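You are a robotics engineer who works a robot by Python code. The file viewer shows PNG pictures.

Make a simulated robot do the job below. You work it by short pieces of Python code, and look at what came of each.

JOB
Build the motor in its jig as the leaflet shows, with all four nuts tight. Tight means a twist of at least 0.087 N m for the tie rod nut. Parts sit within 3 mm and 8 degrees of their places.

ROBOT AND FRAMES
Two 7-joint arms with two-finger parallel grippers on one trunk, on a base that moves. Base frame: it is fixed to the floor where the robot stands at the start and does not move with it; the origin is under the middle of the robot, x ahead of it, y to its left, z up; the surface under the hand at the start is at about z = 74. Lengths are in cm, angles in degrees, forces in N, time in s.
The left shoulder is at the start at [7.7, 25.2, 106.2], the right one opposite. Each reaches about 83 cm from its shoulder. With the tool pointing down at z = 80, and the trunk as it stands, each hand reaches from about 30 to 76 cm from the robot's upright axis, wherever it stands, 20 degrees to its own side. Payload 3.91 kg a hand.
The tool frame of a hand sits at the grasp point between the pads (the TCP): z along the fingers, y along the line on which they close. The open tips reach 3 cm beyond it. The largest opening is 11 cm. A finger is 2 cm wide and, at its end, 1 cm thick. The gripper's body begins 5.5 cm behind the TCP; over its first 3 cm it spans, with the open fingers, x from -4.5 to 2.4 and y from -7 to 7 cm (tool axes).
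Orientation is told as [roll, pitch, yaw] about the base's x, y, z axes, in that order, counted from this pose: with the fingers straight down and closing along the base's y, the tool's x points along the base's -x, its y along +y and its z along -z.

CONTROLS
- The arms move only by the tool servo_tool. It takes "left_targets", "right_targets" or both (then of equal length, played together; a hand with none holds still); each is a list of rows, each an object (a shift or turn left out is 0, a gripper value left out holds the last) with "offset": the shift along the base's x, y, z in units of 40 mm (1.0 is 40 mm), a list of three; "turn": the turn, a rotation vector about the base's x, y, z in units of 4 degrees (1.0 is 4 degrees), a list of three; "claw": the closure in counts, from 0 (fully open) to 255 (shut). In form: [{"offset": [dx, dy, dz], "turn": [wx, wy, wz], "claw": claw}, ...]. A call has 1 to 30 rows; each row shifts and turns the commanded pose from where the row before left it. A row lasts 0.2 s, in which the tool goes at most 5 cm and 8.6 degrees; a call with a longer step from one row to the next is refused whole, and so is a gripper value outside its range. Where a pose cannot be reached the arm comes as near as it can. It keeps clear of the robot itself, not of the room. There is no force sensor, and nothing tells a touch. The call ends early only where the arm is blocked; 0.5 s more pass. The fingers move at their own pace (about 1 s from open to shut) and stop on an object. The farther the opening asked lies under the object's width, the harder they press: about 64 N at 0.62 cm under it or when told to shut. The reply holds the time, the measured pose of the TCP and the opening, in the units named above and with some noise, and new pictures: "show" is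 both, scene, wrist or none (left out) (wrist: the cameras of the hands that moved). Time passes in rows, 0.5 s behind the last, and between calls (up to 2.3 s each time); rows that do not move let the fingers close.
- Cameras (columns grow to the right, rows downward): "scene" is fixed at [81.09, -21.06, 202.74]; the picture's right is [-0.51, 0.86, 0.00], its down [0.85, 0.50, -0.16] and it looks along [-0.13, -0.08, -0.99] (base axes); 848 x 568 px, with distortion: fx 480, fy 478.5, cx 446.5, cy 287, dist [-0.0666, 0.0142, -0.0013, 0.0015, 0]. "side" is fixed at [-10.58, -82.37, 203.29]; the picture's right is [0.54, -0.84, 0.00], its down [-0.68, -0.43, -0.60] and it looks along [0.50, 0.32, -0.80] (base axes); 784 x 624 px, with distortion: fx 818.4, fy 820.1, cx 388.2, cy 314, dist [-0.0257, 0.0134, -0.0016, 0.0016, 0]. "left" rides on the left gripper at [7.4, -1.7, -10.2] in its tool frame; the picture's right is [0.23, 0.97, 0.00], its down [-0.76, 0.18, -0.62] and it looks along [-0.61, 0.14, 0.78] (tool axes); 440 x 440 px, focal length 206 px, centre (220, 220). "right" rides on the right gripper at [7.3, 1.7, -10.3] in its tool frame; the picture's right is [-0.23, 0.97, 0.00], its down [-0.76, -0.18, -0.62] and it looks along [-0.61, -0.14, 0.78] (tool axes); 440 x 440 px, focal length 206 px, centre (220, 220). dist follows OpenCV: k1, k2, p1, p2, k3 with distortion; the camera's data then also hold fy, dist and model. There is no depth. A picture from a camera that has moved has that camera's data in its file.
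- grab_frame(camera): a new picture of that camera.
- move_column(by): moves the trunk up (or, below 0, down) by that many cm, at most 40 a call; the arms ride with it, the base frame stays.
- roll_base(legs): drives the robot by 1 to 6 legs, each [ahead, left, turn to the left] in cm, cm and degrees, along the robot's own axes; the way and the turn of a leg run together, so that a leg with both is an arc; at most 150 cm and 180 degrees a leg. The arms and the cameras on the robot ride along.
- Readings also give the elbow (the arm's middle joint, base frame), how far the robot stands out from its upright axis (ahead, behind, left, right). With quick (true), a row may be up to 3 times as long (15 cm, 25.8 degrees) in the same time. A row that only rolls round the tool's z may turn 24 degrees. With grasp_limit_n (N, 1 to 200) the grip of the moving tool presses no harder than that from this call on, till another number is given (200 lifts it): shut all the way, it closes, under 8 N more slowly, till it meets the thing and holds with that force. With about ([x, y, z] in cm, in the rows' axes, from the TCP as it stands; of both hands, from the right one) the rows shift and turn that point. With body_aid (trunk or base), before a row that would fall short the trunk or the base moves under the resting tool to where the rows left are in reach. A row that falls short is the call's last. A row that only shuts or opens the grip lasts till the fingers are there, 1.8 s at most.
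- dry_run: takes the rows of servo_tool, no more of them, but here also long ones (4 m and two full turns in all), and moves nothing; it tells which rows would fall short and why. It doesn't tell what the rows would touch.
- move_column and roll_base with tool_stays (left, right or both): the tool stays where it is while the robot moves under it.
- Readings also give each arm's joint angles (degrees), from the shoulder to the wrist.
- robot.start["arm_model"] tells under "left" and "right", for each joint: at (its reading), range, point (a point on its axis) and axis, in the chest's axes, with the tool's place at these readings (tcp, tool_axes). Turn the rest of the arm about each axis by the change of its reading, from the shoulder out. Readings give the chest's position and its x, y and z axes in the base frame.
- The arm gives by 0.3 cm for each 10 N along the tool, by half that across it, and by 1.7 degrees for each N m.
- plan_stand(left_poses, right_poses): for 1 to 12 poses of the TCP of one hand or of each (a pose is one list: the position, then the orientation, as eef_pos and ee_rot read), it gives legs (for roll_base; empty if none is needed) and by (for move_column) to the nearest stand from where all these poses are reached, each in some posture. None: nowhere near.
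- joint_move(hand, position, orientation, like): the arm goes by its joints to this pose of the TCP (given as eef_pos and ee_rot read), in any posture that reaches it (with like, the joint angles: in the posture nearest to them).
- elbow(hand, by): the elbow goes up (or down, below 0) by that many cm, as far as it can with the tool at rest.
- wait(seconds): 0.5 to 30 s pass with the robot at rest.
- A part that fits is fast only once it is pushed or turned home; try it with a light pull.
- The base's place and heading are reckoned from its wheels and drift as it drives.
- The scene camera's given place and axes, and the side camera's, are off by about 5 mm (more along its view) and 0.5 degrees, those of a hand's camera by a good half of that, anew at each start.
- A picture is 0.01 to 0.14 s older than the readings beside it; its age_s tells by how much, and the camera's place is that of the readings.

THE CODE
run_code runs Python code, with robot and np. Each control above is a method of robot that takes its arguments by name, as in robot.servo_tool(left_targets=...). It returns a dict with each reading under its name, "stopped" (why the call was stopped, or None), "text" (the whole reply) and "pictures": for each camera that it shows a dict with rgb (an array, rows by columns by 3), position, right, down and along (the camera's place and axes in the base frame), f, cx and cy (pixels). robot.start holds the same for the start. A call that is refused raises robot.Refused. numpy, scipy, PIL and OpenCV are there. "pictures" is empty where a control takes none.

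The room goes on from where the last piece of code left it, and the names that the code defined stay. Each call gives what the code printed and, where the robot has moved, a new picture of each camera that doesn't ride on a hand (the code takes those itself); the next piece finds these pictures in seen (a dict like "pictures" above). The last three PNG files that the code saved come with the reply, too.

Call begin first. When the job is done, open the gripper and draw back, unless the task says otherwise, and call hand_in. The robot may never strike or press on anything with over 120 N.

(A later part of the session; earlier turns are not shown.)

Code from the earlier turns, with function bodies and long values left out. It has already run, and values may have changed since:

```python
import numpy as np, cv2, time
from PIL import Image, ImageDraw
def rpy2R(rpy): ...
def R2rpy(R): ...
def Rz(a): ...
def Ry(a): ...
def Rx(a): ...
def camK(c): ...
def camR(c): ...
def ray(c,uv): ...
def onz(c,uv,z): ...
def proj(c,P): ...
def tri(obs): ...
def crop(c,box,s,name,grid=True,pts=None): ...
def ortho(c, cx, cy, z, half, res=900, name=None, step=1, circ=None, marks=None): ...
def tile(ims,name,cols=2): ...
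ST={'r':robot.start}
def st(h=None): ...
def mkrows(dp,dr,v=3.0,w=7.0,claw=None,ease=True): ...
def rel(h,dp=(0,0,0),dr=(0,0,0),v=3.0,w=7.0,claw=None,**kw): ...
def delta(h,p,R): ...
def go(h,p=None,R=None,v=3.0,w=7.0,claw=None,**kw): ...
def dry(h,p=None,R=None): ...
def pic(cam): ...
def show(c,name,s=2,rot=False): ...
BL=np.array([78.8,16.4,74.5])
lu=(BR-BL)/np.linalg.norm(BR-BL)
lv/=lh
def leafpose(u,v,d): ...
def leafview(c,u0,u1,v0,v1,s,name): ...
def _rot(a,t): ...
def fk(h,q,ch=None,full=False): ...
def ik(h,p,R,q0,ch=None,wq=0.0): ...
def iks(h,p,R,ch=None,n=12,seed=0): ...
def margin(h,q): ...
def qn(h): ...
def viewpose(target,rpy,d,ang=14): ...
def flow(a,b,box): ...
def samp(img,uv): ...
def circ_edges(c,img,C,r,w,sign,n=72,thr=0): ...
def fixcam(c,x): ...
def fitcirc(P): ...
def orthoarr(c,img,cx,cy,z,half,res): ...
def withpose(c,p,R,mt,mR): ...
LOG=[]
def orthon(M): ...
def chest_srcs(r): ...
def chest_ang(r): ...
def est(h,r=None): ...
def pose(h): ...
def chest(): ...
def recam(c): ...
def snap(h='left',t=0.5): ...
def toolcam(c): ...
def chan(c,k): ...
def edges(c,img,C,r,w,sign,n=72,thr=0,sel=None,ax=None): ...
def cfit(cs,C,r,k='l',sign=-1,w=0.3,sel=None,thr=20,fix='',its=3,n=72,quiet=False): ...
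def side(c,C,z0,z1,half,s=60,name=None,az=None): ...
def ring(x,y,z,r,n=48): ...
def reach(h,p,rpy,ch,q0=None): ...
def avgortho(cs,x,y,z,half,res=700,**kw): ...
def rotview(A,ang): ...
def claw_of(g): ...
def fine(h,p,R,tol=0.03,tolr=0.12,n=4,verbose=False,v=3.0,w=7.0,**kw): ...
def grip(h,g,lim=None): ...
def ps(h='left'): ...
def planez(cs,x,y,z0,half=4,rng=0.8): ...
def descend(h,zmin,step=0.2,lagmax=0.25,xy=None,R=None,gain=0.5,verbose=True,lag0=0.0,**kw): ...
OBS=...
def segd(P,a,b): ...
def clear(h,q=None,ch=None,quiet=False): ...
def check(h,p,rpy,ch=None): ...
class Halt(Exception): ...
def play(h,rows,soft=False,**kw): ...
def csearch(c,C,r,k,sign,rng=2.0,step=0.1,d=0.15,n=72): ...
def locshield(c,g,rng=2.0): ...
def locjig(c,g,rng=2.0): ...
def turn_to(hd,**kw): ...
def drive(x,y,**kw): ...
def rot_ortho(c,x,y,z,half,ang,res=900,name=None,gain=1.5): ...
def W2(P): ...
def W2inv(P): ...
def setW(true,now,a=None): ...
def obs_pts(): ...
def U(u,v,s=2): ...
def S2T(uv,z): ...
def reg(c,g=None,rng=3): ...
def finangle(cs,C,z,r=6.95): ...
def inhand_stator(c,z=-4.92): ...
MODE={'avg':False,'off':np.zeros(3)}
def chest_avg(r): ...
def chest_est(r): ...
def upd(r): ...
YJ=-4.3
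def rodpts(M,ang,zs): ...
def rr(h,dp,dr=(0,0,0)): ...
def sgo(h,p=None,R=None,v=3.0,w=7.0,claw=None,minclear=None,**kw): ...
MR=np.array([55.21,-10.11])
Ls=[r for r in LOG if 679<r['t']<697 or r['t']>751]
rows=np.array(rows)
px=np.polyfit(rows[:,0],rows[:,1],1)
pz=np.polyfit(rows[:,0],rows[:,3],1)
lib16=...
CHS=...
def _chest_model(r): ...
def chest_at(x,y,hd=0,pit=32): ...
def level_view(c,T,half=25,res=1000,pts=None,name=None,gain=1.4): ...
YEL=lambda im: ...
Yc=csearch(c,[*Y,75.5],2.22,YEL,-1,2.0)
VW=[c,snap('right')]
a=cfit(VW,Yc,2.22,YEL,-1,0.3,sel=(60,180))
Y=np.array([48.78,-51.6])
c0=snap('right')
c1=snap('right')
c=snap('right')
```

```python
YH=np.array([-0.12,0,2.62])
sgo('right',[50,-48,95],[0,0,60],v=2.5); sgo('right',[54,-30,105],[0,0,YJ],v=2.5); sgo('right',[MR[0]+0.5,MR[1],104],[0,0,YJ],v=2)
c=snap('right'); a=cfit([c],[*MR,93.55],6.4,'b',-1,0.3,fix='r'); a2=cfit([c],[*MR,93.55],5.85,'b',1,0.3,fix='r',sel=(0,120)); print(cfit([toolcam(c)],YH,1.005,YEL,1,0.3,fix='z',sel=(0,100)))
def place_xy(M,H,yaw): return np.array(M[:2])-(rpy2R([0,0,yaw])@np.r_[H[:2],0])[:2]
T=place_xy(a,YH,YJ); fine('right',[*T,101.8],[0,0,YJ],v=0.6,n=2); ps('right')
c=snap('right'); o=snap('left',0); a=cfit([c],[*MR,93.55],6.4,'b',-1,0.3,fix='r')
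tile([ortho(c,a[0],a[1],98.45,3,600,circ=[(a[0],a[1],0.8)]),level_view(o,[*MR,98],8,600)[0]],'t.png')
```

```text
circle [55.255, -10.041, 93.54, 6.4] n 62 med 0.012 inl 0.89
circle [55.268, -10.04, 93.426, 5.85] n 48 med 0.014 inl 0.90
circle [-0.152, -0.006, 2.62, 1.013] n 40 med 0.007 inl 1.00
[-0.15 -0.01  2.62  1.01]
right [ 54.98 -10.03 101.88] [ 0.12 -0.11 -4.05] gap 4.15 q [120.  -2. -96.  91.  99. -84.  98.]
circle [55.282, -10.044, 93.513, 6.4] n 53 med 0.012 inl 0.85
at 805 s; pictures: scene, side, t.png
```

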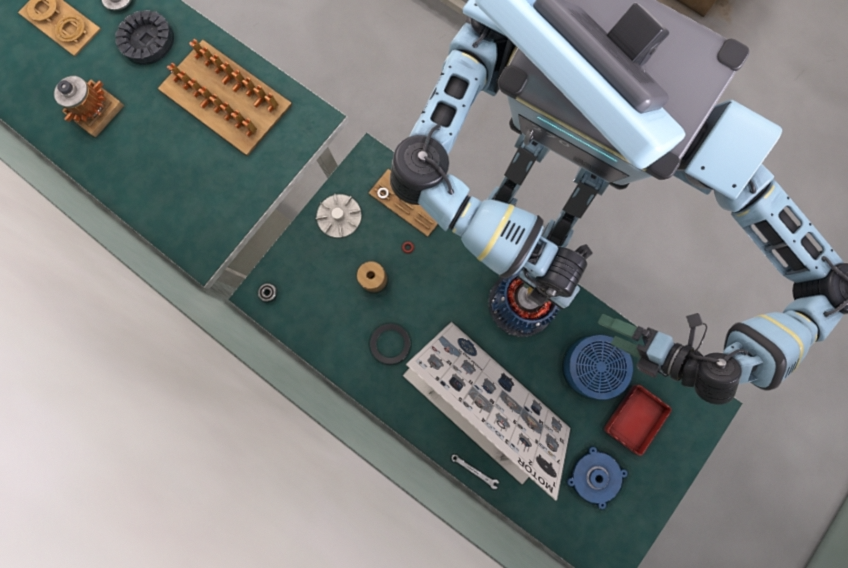

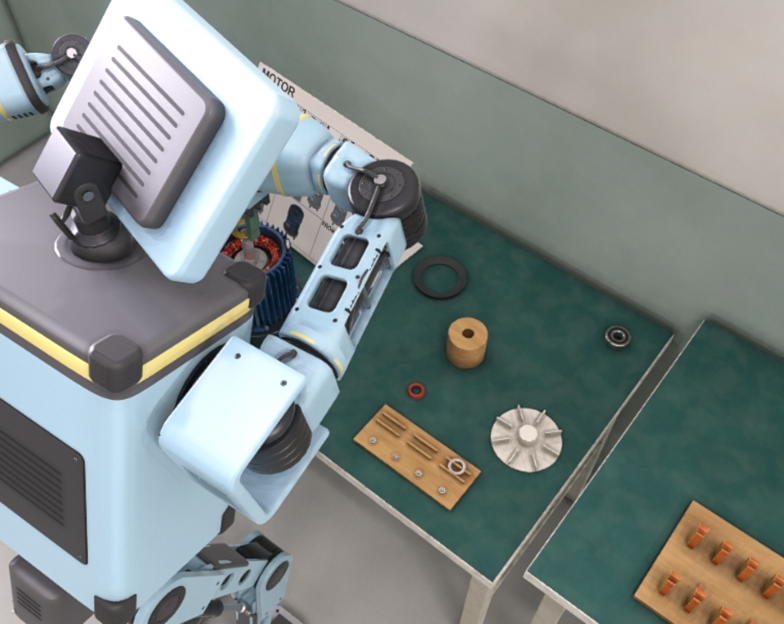

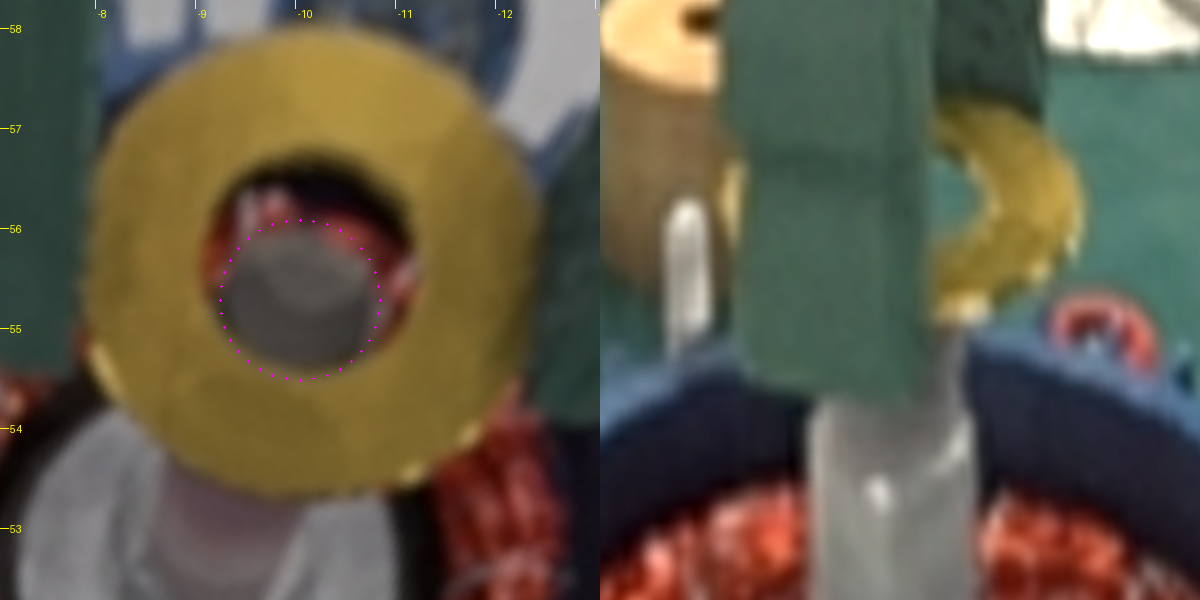

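```python
YH=np.array([-0.14,0,2.62]); T=place_xy([55.25,-10.03],YH,YJ)
z,lag=descend('right',99.7,0.3,0.3,xy=T,gain=0.7)
fine('right',[*T,99.55],[0,0,YJ],n=2,tol=0.04,tolr=0.5); ps('right')
c0=snap('right'); cfit([toolcam(c0)],YH,2.22,YEL,-1,0.3,fix='r',sel=(0,100))
z,lag=descend('right',98.4,0.15,0.25,xy=T,gain=0.6)
c=snap('right'); cfit([toolcam(c)],YH,2.22,YEL,-1,0.3,fix='r',sel=(0,100))
tile([crop(k,(155,130,285,240),5,None,False).rotate(180) for k in (c0,c)],'t.png')
```

```text
101.53(-0.06|55.13,-10.01) 101.23(-0.05|55.16,-10.04) 100.93(-0.05|55.18,-10.05) 100.69(0.00|55.18,-10.06) 100.32(-0.06|55.14,-10.00) 100.02(-0.06|55.10,-9.98) 99.71(-0.07|55.05,-9.94) 99.59(-0.11|55.01,-10.12)
right [ 55.13 -10.    99.62] [ 0.01  0.03 -4.22] gap 4.15 q [118.  -2. -98.  90.  97. -82.  98.]
circle [-0.271, -0.069, 2.927, 2.22] n 40 med 0.027 inl 0.70
99.50(0.03|55.13,-9.95) 99.37(0.05|55.03,-10.07) 99.14(-0.03|55.17,-10.01) 99.02(0.00|55.12,-10.06) 98.91(0.04|55.21,-10.06) 98.69(-0.02|55.11,-10.03) 98.57(0.00|55.11,-10.05) 98.46(0.04|55.08,-9.99) 98.39(-0.01|55.09,-10.05)
circle [-0.245, -0.056, 2.867, 2.22] n 40 med 0.022 inl 0.80
at 815 s; pictures: scene, side, t.png
```

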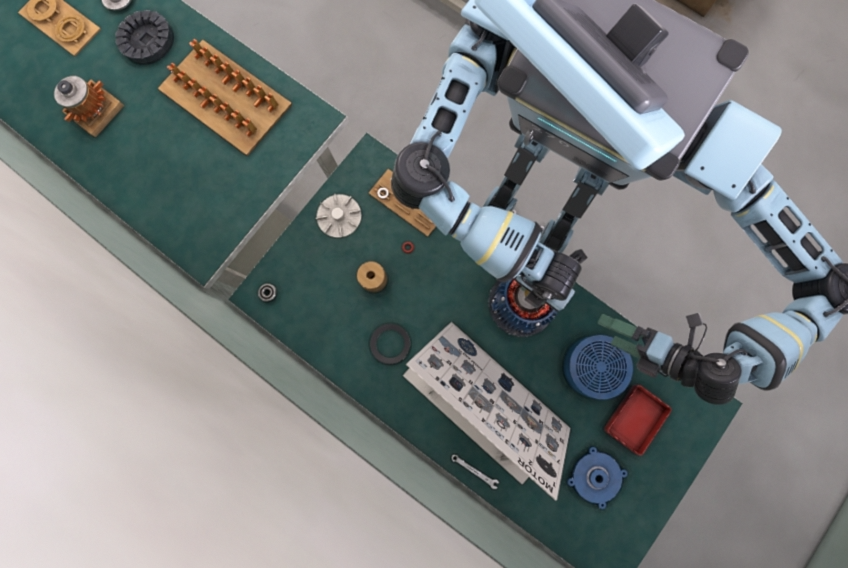

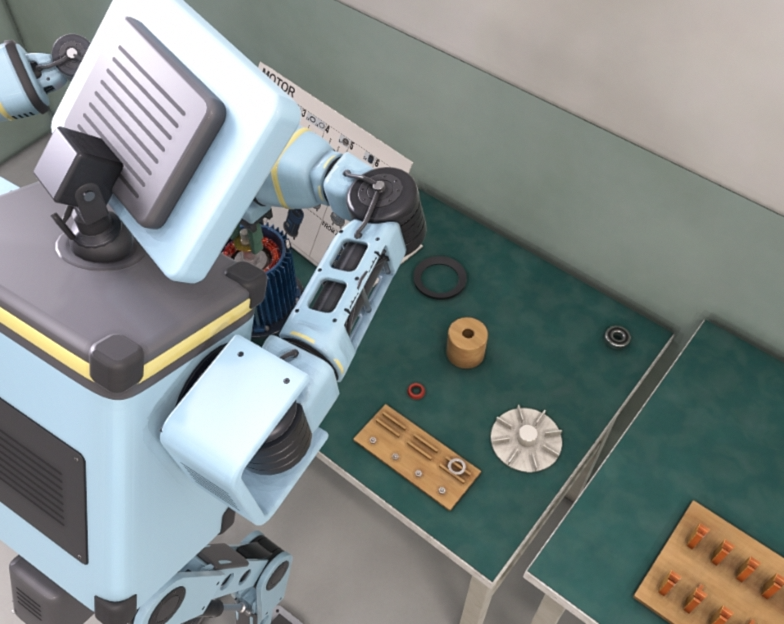

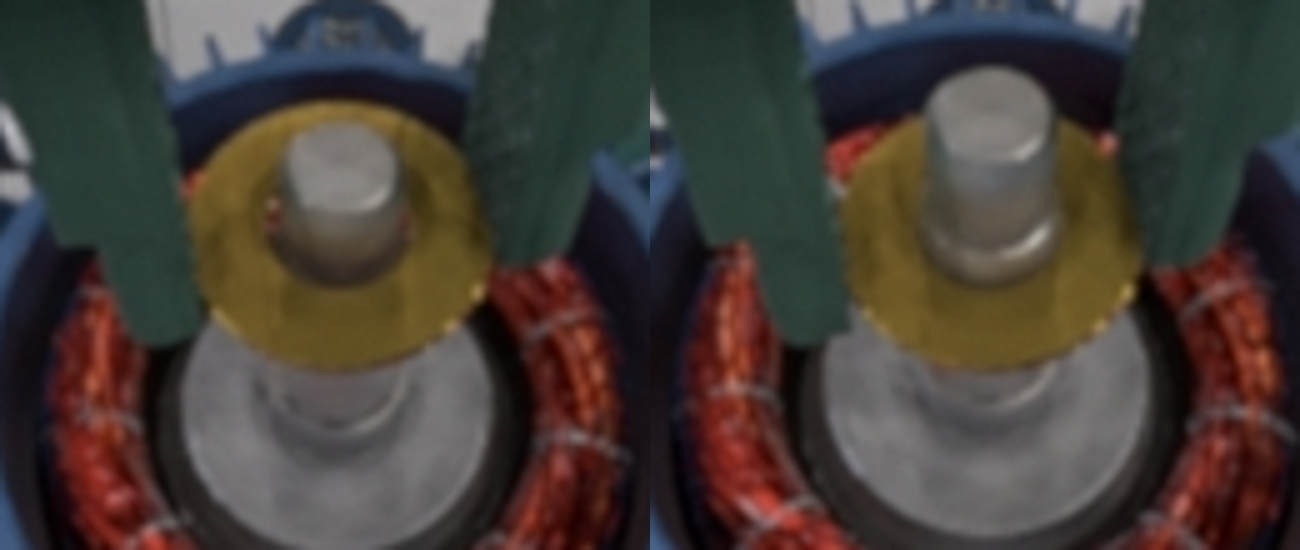

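```python
z,lag=descend('right',95.3,0.4,0.3,xy=T,gain=0.5)
z,lag=descend('right',94.3,0.12,0.22,xy=T,gain=0.5); ps('right')
c0=snap('right'); cfit([toolcam(c0)],YH,2.22,YEL,-1,0.3,fix='r',sel=(0,100))
rel('right',[0,0,0.15]); grip('right',4.9); sgo('right',[*T,99],[0,0,YJ],v=1); grip('right',8); sgo('right',[*T,104],[0,0,YJ],v=2)
c=snap('right'); o=snap('left',0); cfit([c,o],[*MR,92.2],2.22,YEL,-1,0.3,sel=(60,180))
tile([ortho(c,*MR,92.2,4,600),side(o,MR,89,99,5,60)],'t.png')
```

```text
98.03(0.05|55.07,-10.00) 97.69(0.10|55.18,-10.00) 97.19(0.01|55.14,-10.01) 96.90(0.11|55.10,-10.05) 96.55(0.16|55.12,-9.99) 96.15(0.16|55.13,-10.01) 95.73(0.14|55.12,-9.98) 95.37(0.07|55.17,-10.03)
95.30(0.06|55.16,-10.03) 95.12(-0.00|55.12,-10.04) 95.01(0.00|55.11,-10.05) 94.89(0.01|55.11,-9.97) 94.77(0.01|55.11,-10.02) 94.66(0.02|55.10,-10.03) 94.75(0.22|55.10,-9.99)
right [55.1  -9.99 94.75] [-0.09 -0.19 -4.38] gap 4.15 q [ 114.   -3. -102.   90.   93.  -78.   98.]
circle [-0.269, -0.064, 2.958, 2.22] n 40 med 0.020 inl 0.93
circle [55.207, -10.115, 92.353, 2.196] n 72 med 0.017 inl 0.79
at 829 s; pictures: scene, side, t.png
```

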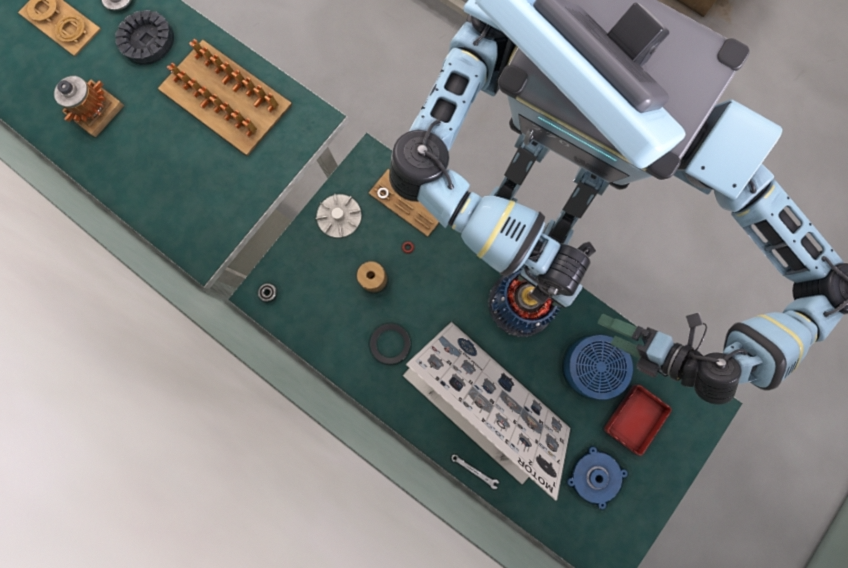

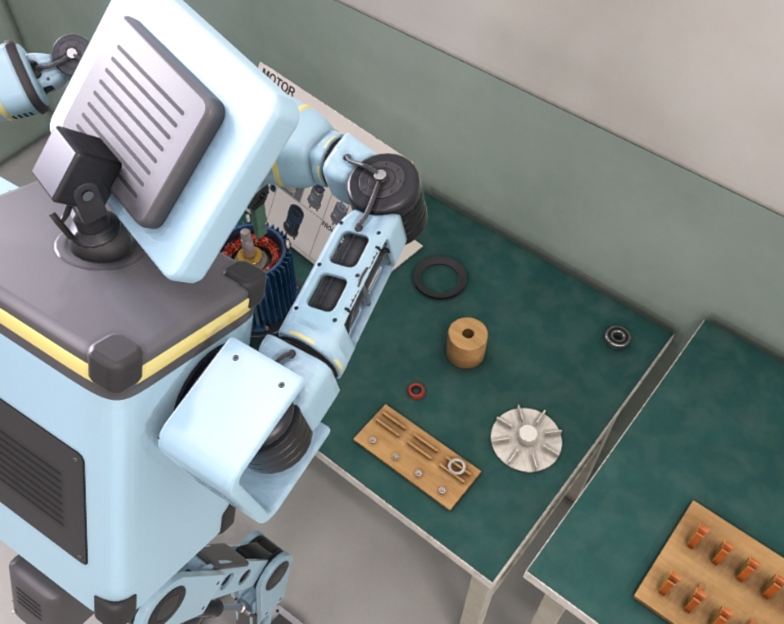

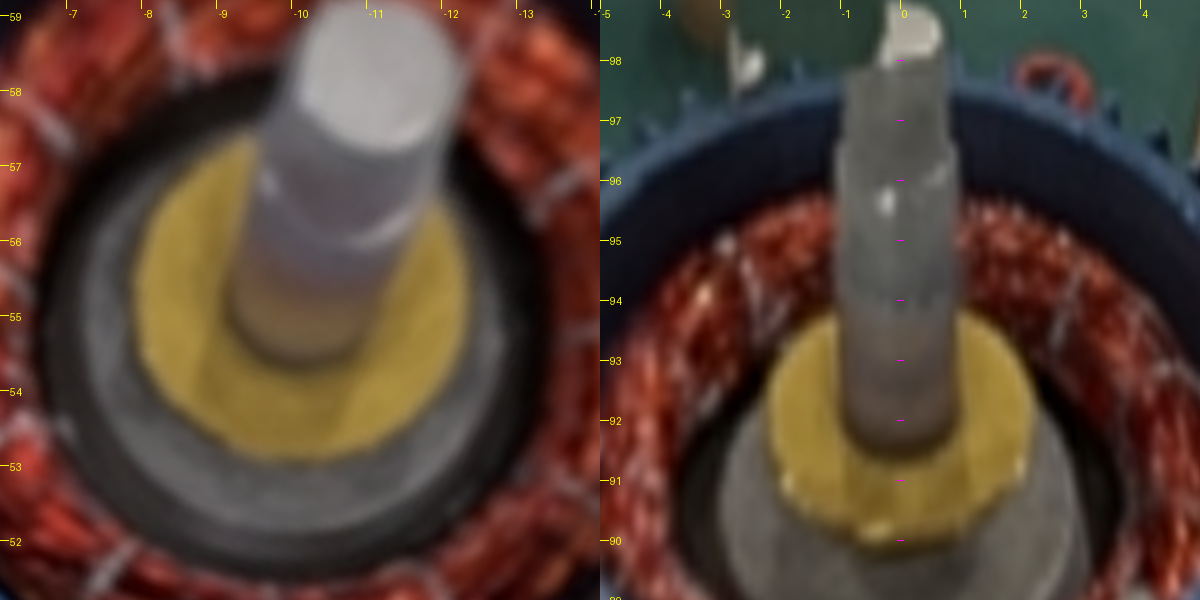

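```python
import os
st()
cs=pic('scene'); cd=pic('side')
show(cs,'a.png',1.6); show(cd,'b.png',1.5)
print([f for f in sorted(os.listdir('.')) if f.endswith('.png')])
print(OBS)
```

```text
left [56.48, 7.99, 108.05] [-54.7, 0.0, -0.1] gap 10.97 q [84.4, 77.5, -59.7, 111.9, -45.1, 68.9, -155.8] el [28.61, 36.84, 115.93]
right [55.46, -10.25, 104.08] [0.1, 0.3, -4.4] gap 7.91 q [122.1, -1.7, -94.7, 90.3, 101.5, -84.9, 97.0] el [53.84, -40.85, 125.26]
t 829.4 base [16.04, -20.5, 1.6] chest [19.11, -20.61, 119.69] [-44.7, 6.7]
['a.png', 'b.png', 'c1.png', 'c2.png', 'l.png', 'leaf.png', 'lv.png', 'lv0.png', 'lv1.png', 'lv2.png', 'o.png', 'r.png', 's.png', 't.png', 't2.png', 'top.png']
{'rotor': (np.float64(70.80120010325517), np.float64(-48.835169038410505), 3.8, 80.6), 'motor': (56.66, -11.28, 7.5, 95.3), 'cover': (61, 14, 8.5, 81), 'other': (80, -160, 8, 95), 'mbox': (48.19, -10.35, 3.2, 91.5), 'mshaft': (56.69, -11.25, 1.2, 98.5)}
at 829 s; pictures: a.png, b.png
```

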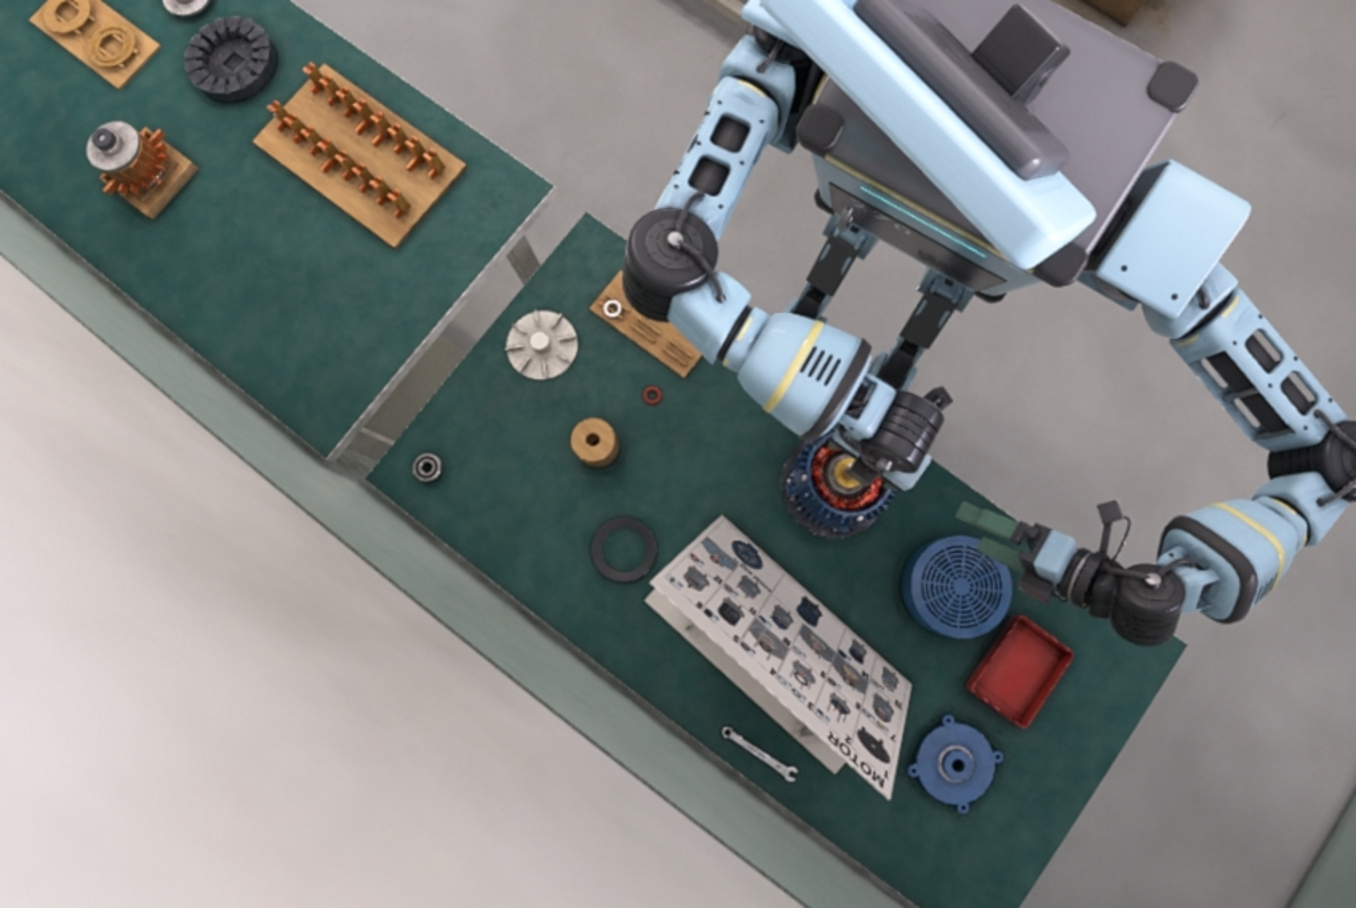

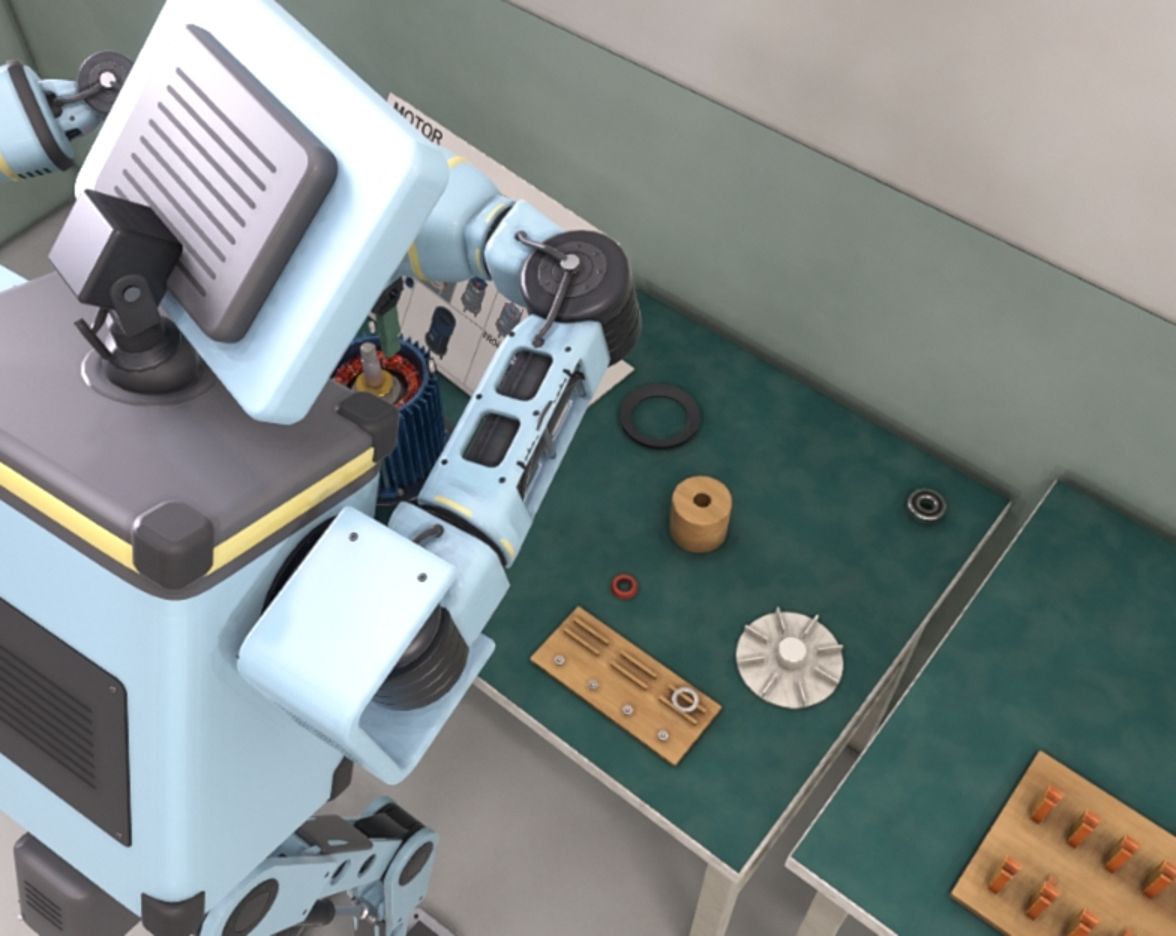

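View leaf.png

```text
The path leaf.png is not an absolute path, it should start with `/`. Maybe you meant /leaf.png?
```

```python
print(os.getcwd())
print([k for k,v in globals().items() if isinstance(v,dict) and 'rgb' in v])
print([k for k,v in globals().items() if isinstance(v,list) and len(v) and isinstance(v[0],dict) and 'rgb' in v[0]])
I=Image.open('leaf.png'); print(I.size); I.save('a.png')
print(BL,lu,lv)
```

```text
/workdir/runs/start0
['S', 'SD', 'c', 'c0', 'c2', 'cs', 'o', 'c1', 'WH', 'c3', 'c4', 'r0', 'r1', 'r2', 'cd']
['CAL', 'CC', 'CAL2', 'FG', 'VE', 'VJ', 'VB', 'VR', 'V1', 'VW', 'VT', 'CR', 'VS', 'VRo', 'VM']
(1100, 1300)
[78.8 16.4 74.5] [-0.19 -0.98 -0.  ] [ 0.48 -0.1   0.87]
at 829 s; pictures: a.png
```

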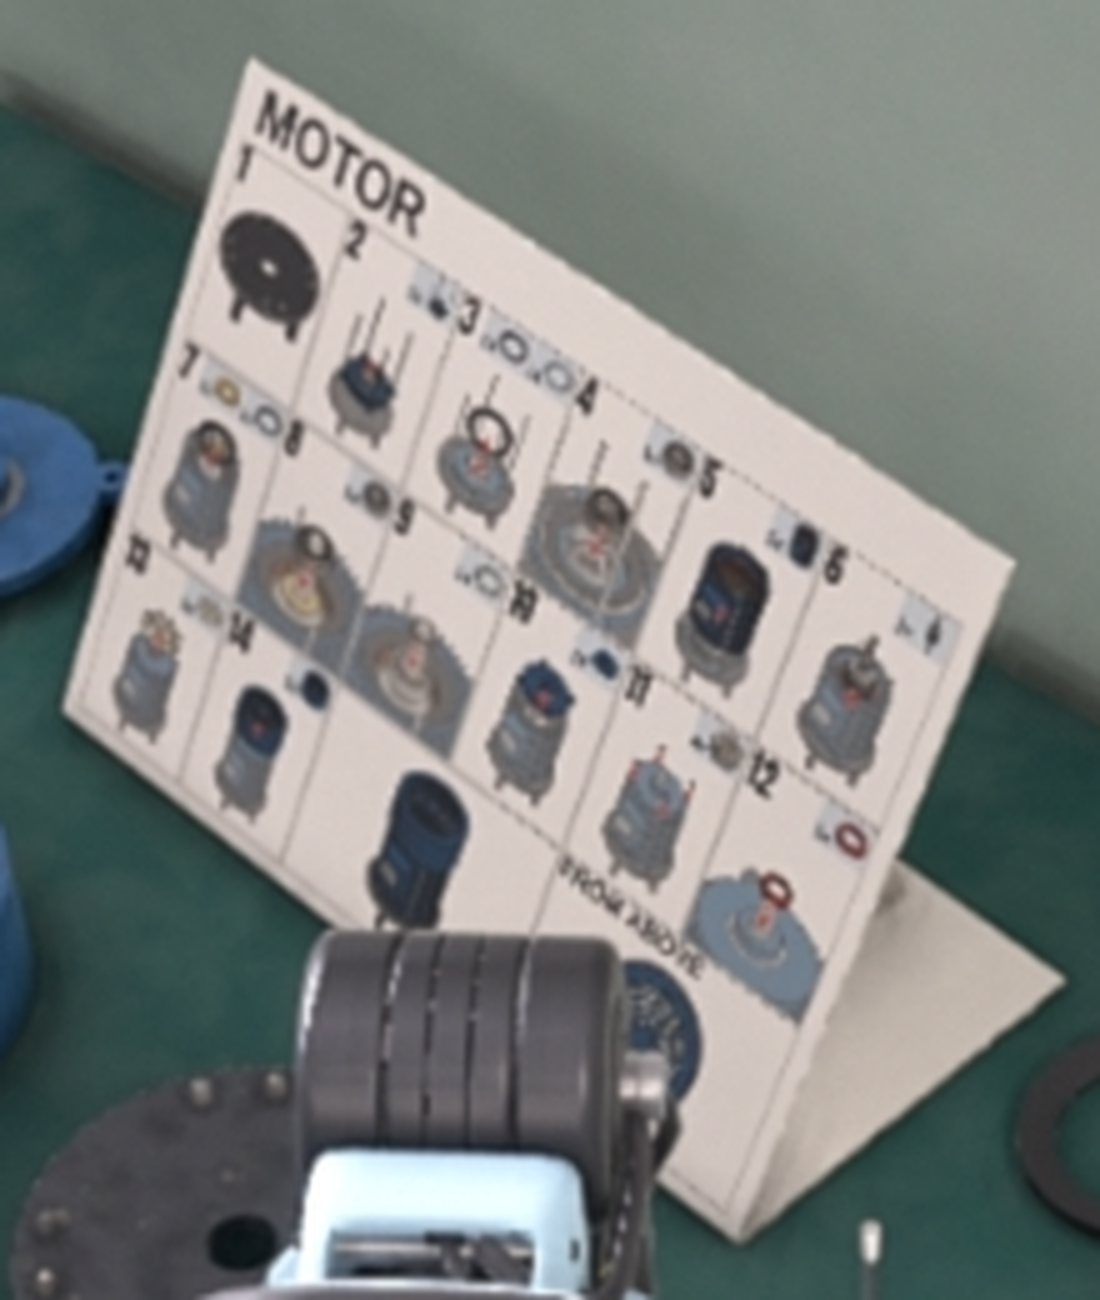

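```python
RG=W2([83.55,-35.9]); BG=W2([88.9,-72.0]); print(RG,BG)
for (bx,by,hd,pit) in [(16.04,-20.5,1.6,21),(16.04,-20.5,1.6,32),(21,-20.5,1.6,32),(21,-20.5,1.6,21),(19,-26,1.6,32)]:
    ch=chest_at(bx,by,hd,pit); print('--',bx,by,hd,pit)
    for yaw in (45,90):
        check('right',[*RG,77.0],[0,0,yaw],ch)
    check('right',[*BG,77.2],[0,0,45],ch)
print(robot.dry_run(right_targets=[{'offset':[0,-6,0]},{'offset':[(RG[0]-55.4)/4,(RG[1]+34.25)/4,-2],'turn':[0,0,90/4]},{'offset':[0,0,-19/4]}])['text'])
```

```text
[ 82.85 -33.94] [ 89.27 -69.87]
-- 16.04 -20.5 1.6 21
[ 82.85 -33.94  77.  ] [0, 0, 45] [ 90.  -3. -83.  11.  77. -69. -28.] err 2.19   clear [(2.2, 'fore', 'leaflet'), (3.0, 'body', 'leaflet'), (3.7, 'wrist', 'leaflet')]
[ 82.85 -33.94  77.  ] [0, 0, 90] [ 90.  -3. -90.  11.  85. -68. -73.] err 2.19   clear [(2.2, 'fore', 'leaflet'), (3.7, 'wrist', 'leaflet'), (6.0, 'body', 'leaflet')]
[ 89.27 -69.87  77.2 ] [0, 0, 45] [ 91.  25. -83.  11.  87. -62. -58.] err 9.77   clear [(11.7, 'body', 'rotor'), (15.8, 'wrist', 'rotor'), (17.5, 'fore', 'rotor')]
-- 16.04 -20.5 1.6 32
[ 82.85 -33.94  77.  ] [0, 0, 45] [115.  13. -98.  48.  92. -78.  -8.] err 0.00   clear [(1.8, 'fore', 'leaflet'), (3.3, 'wrist', 'leaflet'), (3.4, 'body', 'leaflet')]
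[ 82.85 -33.94  77.  ] [0, 0, 90] [115.  13. -98.  48.  92. -78. -53.] err 0.00   clear [(1.8, 'fore', 'leaflet'), (3.3, 'wrist', 'leaflet'), (5.9, 'body', 'leaflet')]
[ 89.27 -69.87  77.2 ] [0, 0, 45] [111.  27. -77.  11.  80. -77. -60.] err 5.14   clear [(14.1, 'body', 'rotor'), (15.3, 'fore', 'rotor'), (18.0, 'wrist', 'rotor')]
-- 21 -20.5 1.6 32
[ 82.85 -33.94  77.  ] [0, 0, 45] [ 117.   22. -100.   69.   90.  -77.    4.] err 0.00   clear [(1.8, 'fore', 'leaflet'), (3.3, 'wrist', 'leaflet'), (3.4, 'body', 'leaflet')]
[ 82.85 -33.94  77.  ] [0, 0, 90] [ 117.   22. -100.   69.   90.  -77.  -41.] err 0.00   clear [(1.8, 'fore', 'leaflet'), (3.3, 'wrist', 'leaflet'), (5.9, 'body', 'leaflet')]
[ 89.27 -69.87  77.2 ] [0, 0, 45] [113.  28. -97.  11. 100. -78. -61.] err 1.30   clear [(15.4, 'fore', 'rotor'), (17.0, 'body', 'rotor'), (18.2, 'upper', 'rotor')]
-- 21 -20.5 1.6 21
[ 82.85 -33.94  77.  ] [0, 0, 45] [  93.    9. -102.   39.   90.  -67.  -11.] err 0.00   clear [(1.8, 'fore', 'leaflet'), (3.3, 'wrist', 'leaflet'), (3.4, 'body', 'leaflet')]
[ 82.85 -33.94  77.  ] [0, 0, 90] [  93.    9. -102.   39.   90.  -67.  -56.] err 0.00   clear [(1.8, 'fore', 'leaflet'), (3.3, 'wrist', 'leaflet'), (5.9, 'body', 'leaflet')]
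[ 89.27 -69.87  77.2 ] [0, 0, 45] [ 90.  26. -85.  11.  90. -65. -60.] err 5.98   clear [(13.9, 'body', 'rotor'), (17.9, 'wrist', 'rotor'), (18.0, 'fore', 'rotor')]
-- 19 -26 1.6 32
[ 82.85 -33.94  77.  ] [0, 0, 45] [116.  11. -99.  55.  91. -78.   1.] err 0.00   clear [(1.8, 'fore', 'leaflet'), (3.3, 'wrist', 'leaflet'), (3.4, 'body', 'leaflet')]
[ 82.85 -33.94  77.  ] [0, 0, 90] [116.  11. -99.  55.  91. -78. -44.] err 0.00   clear [(1.8, 'fore', 'leaflet'), (3.3, 'wrist', 'leaflet'), (5.9, 'body', 'leaflet')]
[ 89.27 -69.87  77.2 ] [0, 0, 45] [112.  23. -84.  11.  86. -80. -56.] err 1.36   clear [(16.4, 'fore', 'rotor'), (17.0, 'body', 'rotor'), (19.6, 'upper', 'rotor')]
right hand would fall short: row 3 (row 3: the arm is stretched; short by 8.2 cm and 0.0 degrees; the last pose is in reach with the trunk moved by -5.0 cm; with body_aid the robot looks for a place from which the rows are in reach)
at 829 s; pictures: scene, side
```

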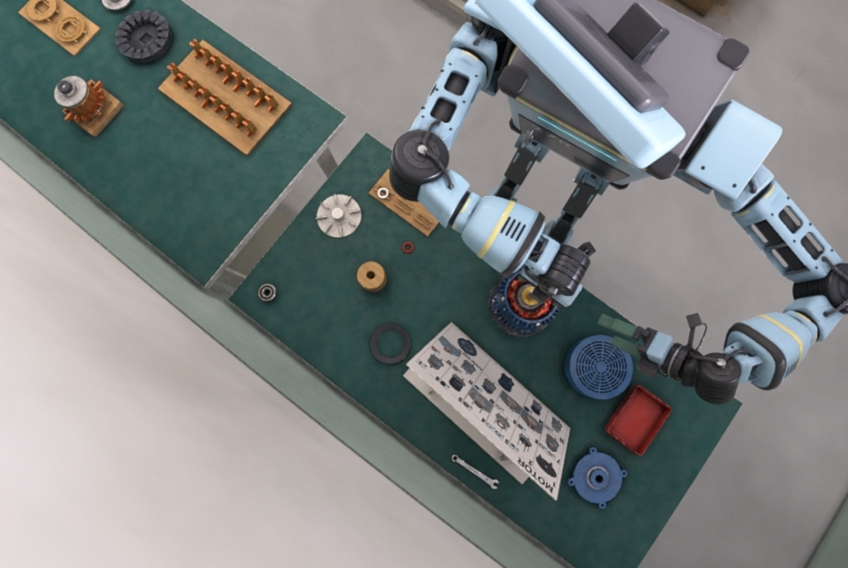

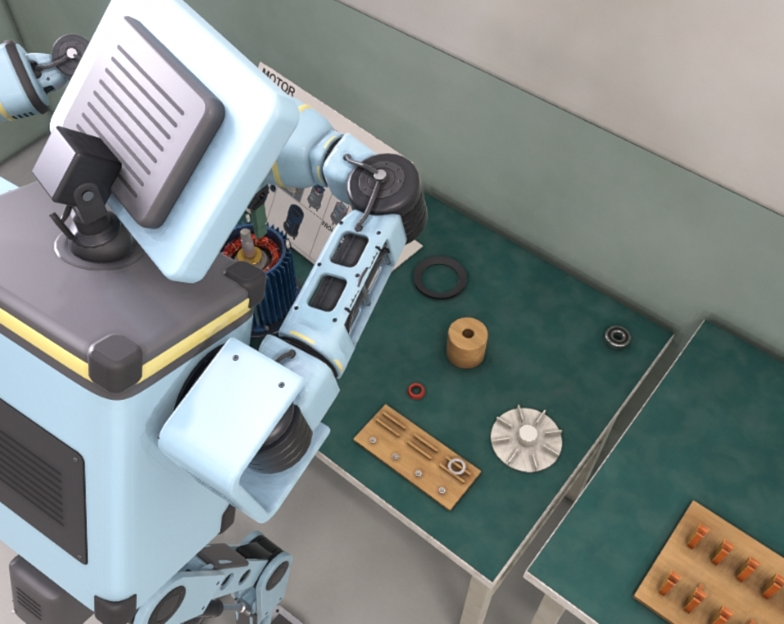

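```python
rel('right',[0,0,2])
sgo('right',[62,-37,104],[0,0,45],minclear=3)
sgo('right',[66,-38,96],[0,0,90],minclear=3,claw=claw_of(3))
r=upd(robot.move_column(by=-12,tool_stays='both')); st(); print(chest_ang(ST['r'])[1:])
ps('right'); ps('left')
```

```text
left [56.33, 7.92, 108.01] [-54.7, 0.0, -0.1] gap 10.97 q [103.7, 76.6, -45.7, 113.2, -40.4, 80.2, -138.6] el [32.41, 37.0, 105.36]
right [66.48, -37.9, 96.18] [-0.5, -0.4, 90.0] gap 3.01 q [131.4, 41.3, -87.1, 105.8, 99.0, -96.3, -23.3] el [51.67, -64.85, 111.17]
t 837.3 base [16.04, -20.5, 1.6] chest [22.0, -20.4, 107.48] [-32.7, 18.7]
(np.float64(32.09254370696091), np.float64(1.5200663578533438))
right [ 65.95 -37.79  96.08] [-0.4  -0.31 90.02] gap 3.01 q [131.  41. -87. 106.  99. -96. -23.]
left [ 55.97   7.96 108.12] [-54.77  -0.15  -0.1 ] gap 10.97 q [ 104.   77.  -46.  113.  -40.   80. -139.]
at 837 s; pictures: scene, side
```

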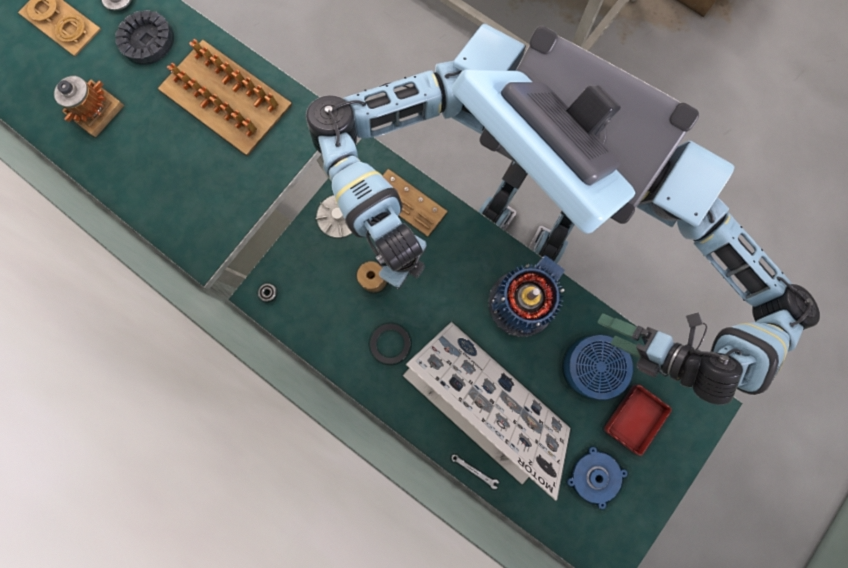

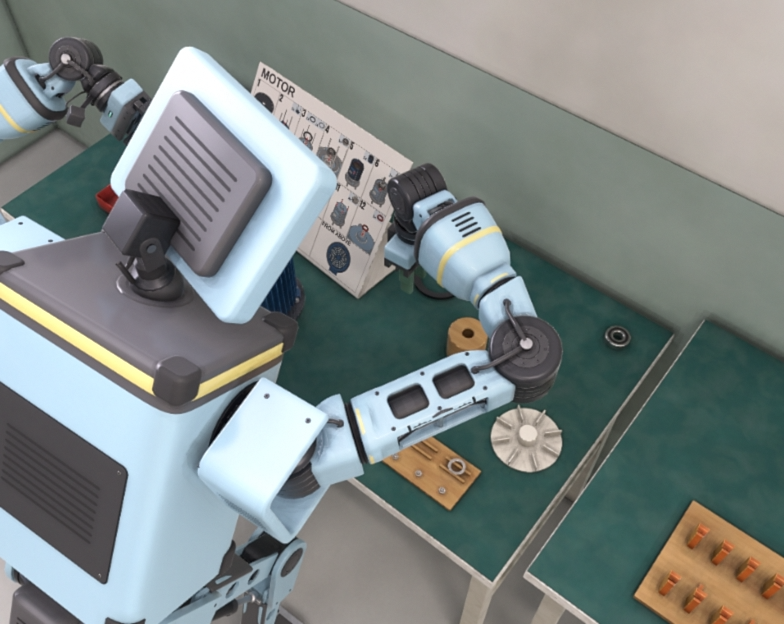

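```python
sgo('right',[81,-38,90],[0,0,90],minclear=2.5)
c1=snap('right'); ps('right')
sgo('right',[82.5,-36.5,83],[0,0,90],minclear=2.5)
c2=snap('right'); ps('right')
tile([show(c1,None),show(c2,None)],'a.png')
C=csearch(c2,[*RG,74.2],3.77,'g-r',-1,2.0); print(C)
a=cfit([c1,c2],C,3.77,'g-r',-1,0.4,thr=10,fix='z')
b=cfit([c1,c2],[a[0],a[1],74.8],5.4,'g-r',1,0.4,thr=10,fix='z',sel=(90,180))
ortho(c2,a[0],a[1],74.2,8,800,'b.png',circ=[(a[0],a[1],3.77)])
```

```text
right [ 81.04 -37.98  89.73] [ 0.19  0.11 90.09] gap 3.01 q [126.  24. -92.  63.  93. -91. -50.]
right [ 82.58 -36.53  83.29] [ 0.14 -0.01 89.98] gap 3.01 q [119.  19. -92.  55.  90. -86. -52.]
[ 82.75 -33.74  74.2 ]
circle [82.754, -33.823, 74.2, 3.676] n 129 med 0.047 inl 0.53
circle [82.784, -33.802, 74.8, 5.365] n 46 med 0.042 inl 0.57
at 841 s; pictures: scene, side, a.png, b.png
```

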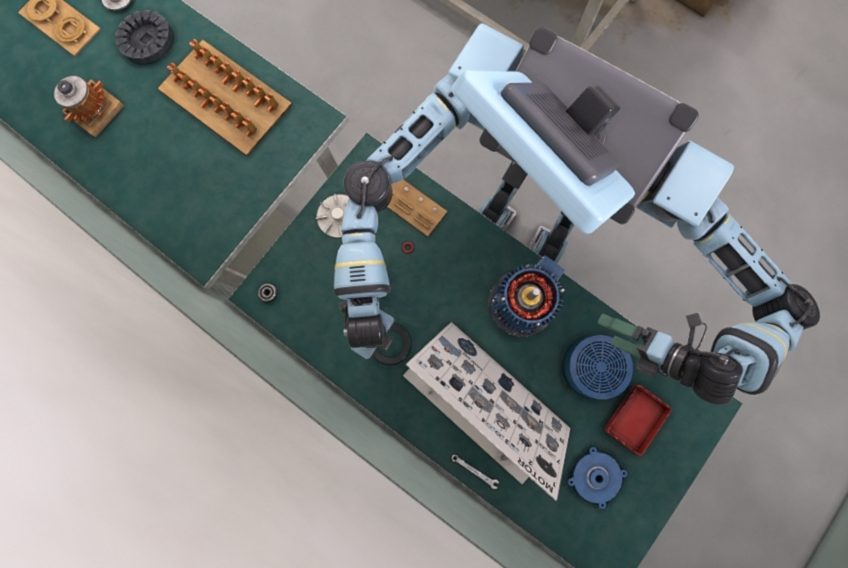

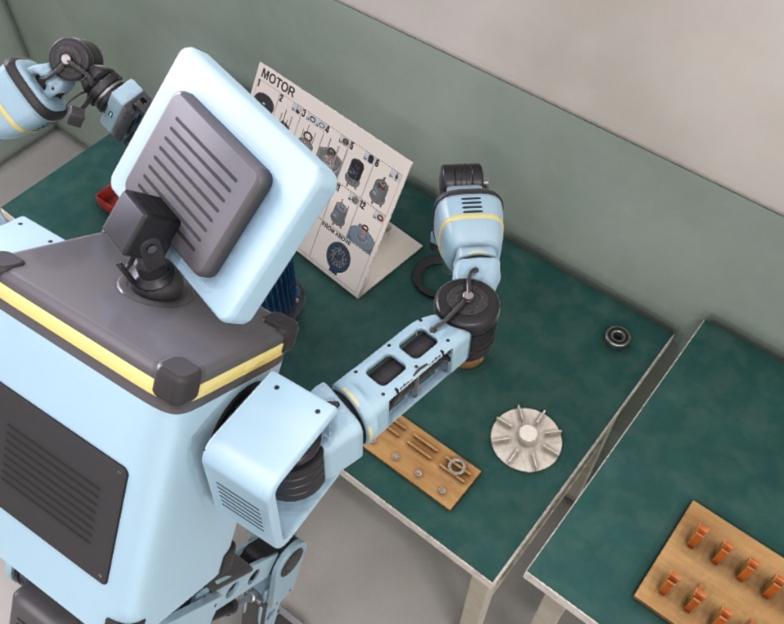

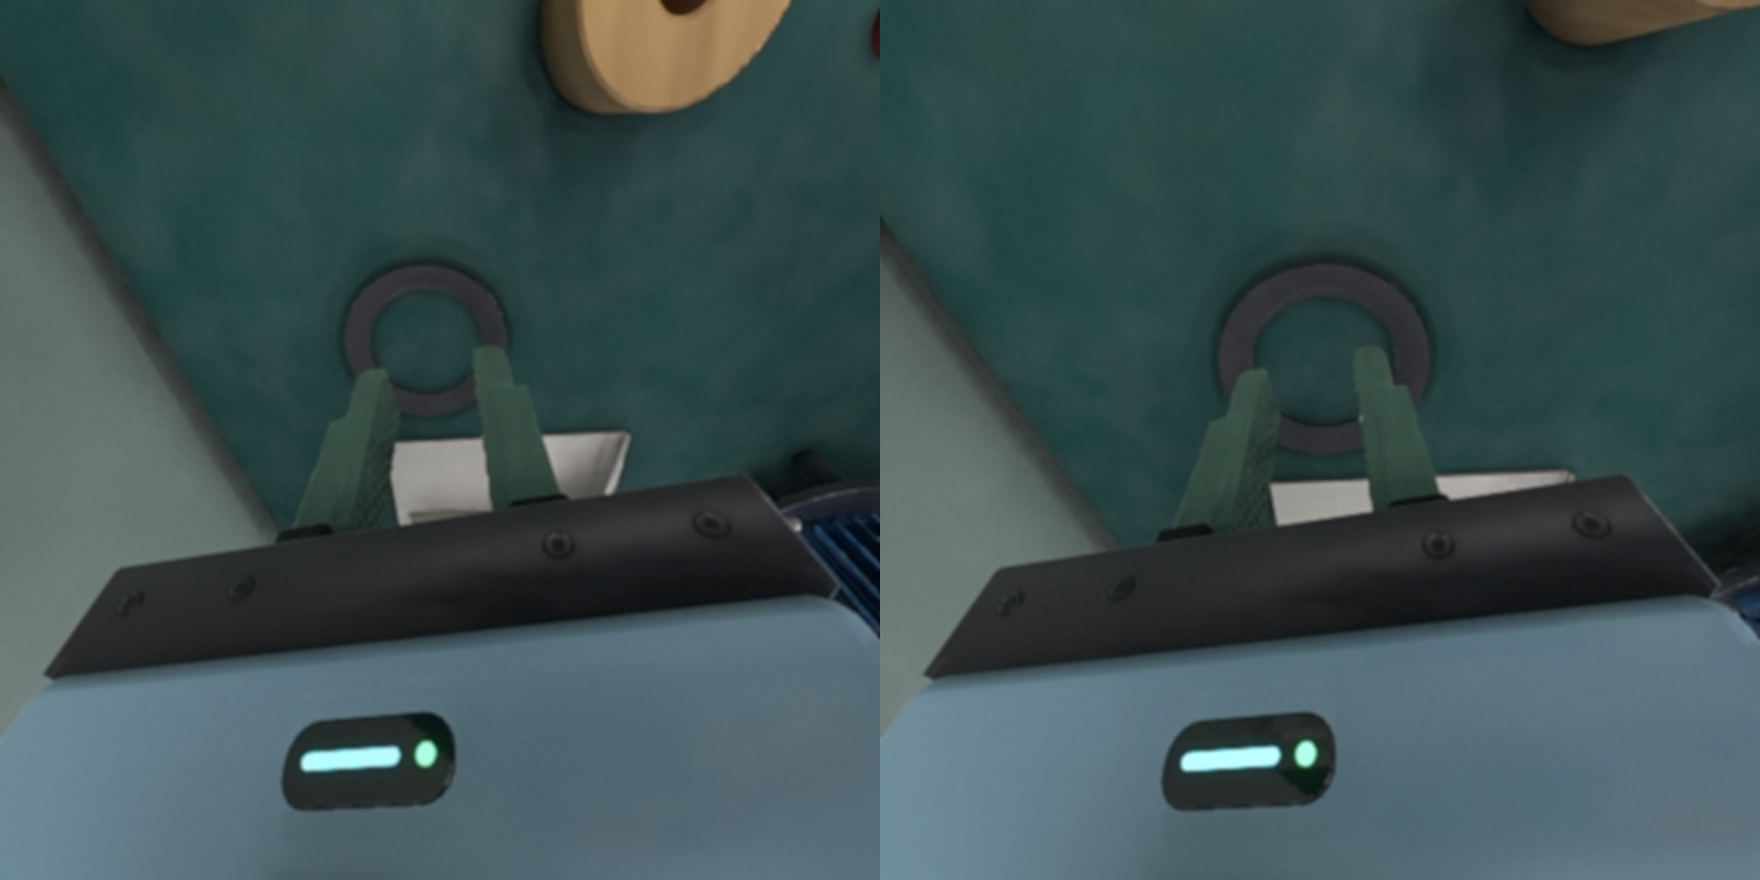

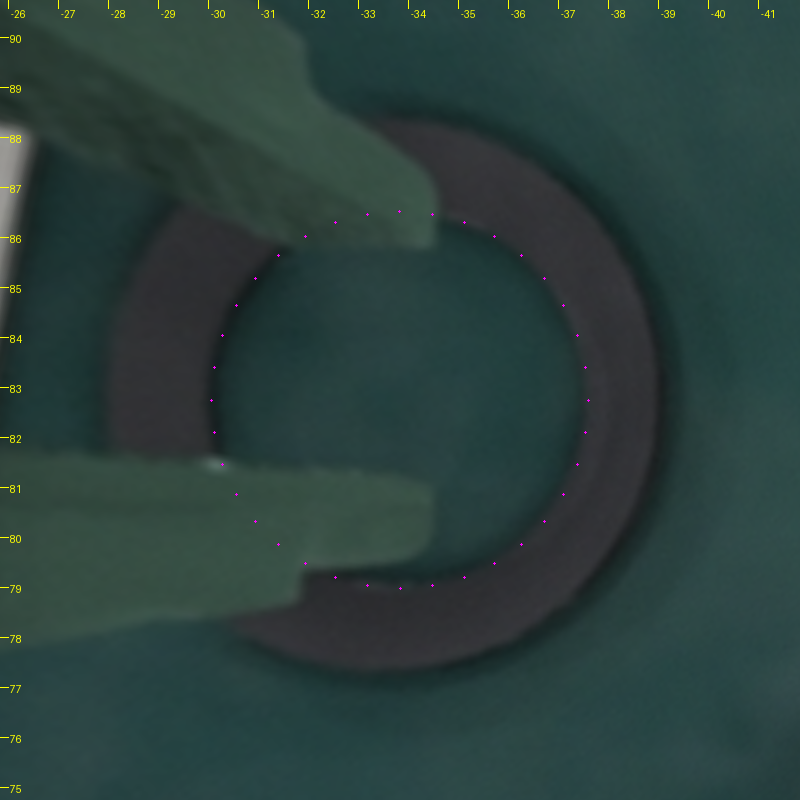

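```python
RG=np.array([82.77,-33.82])
sgo('right',[82.6,-35,79],[0,0,90],claw=claw_of(4.5))
fine('right',[*RG,77.8],[0,0,90]); ps('right')
z,lag=descend('right',76.6,0.1,0.15,xy=RG,R=[0,0,90]); ps('right')
c=snap('right'); show(c,'a.png')
```

```text
right [ 82.74 -33.82  77.8 ] [ 0.08  0.18 90.04] gap 4.45 q [114.  14. -92.  49.  87. -82. -53.]
77.75(0.05|82.71,-33.75) 77.59(-0.01|82.72,-33.75) 77.47(-0.02|82.79,-33.89) 77.48(0.08|82.79,-33.89) 77.29(-0.01|82.69,-33.77) 77.21(0.01|82.86,-33.80) 77.21(0.11|82.79,-33.81) 77.10(0.11|82.79,-33.84) 77.02(0.13|82.79,-33.85) 77.05(0.25|82.79,-33.85)
right [ 82.79 -33.85  77.05] [ 0.01  0.08 89.99] gap 4.41 q [113.  13. -92.  48.  86. -81. -53.]
at 849 s; pictures: scene, side, a.png
```

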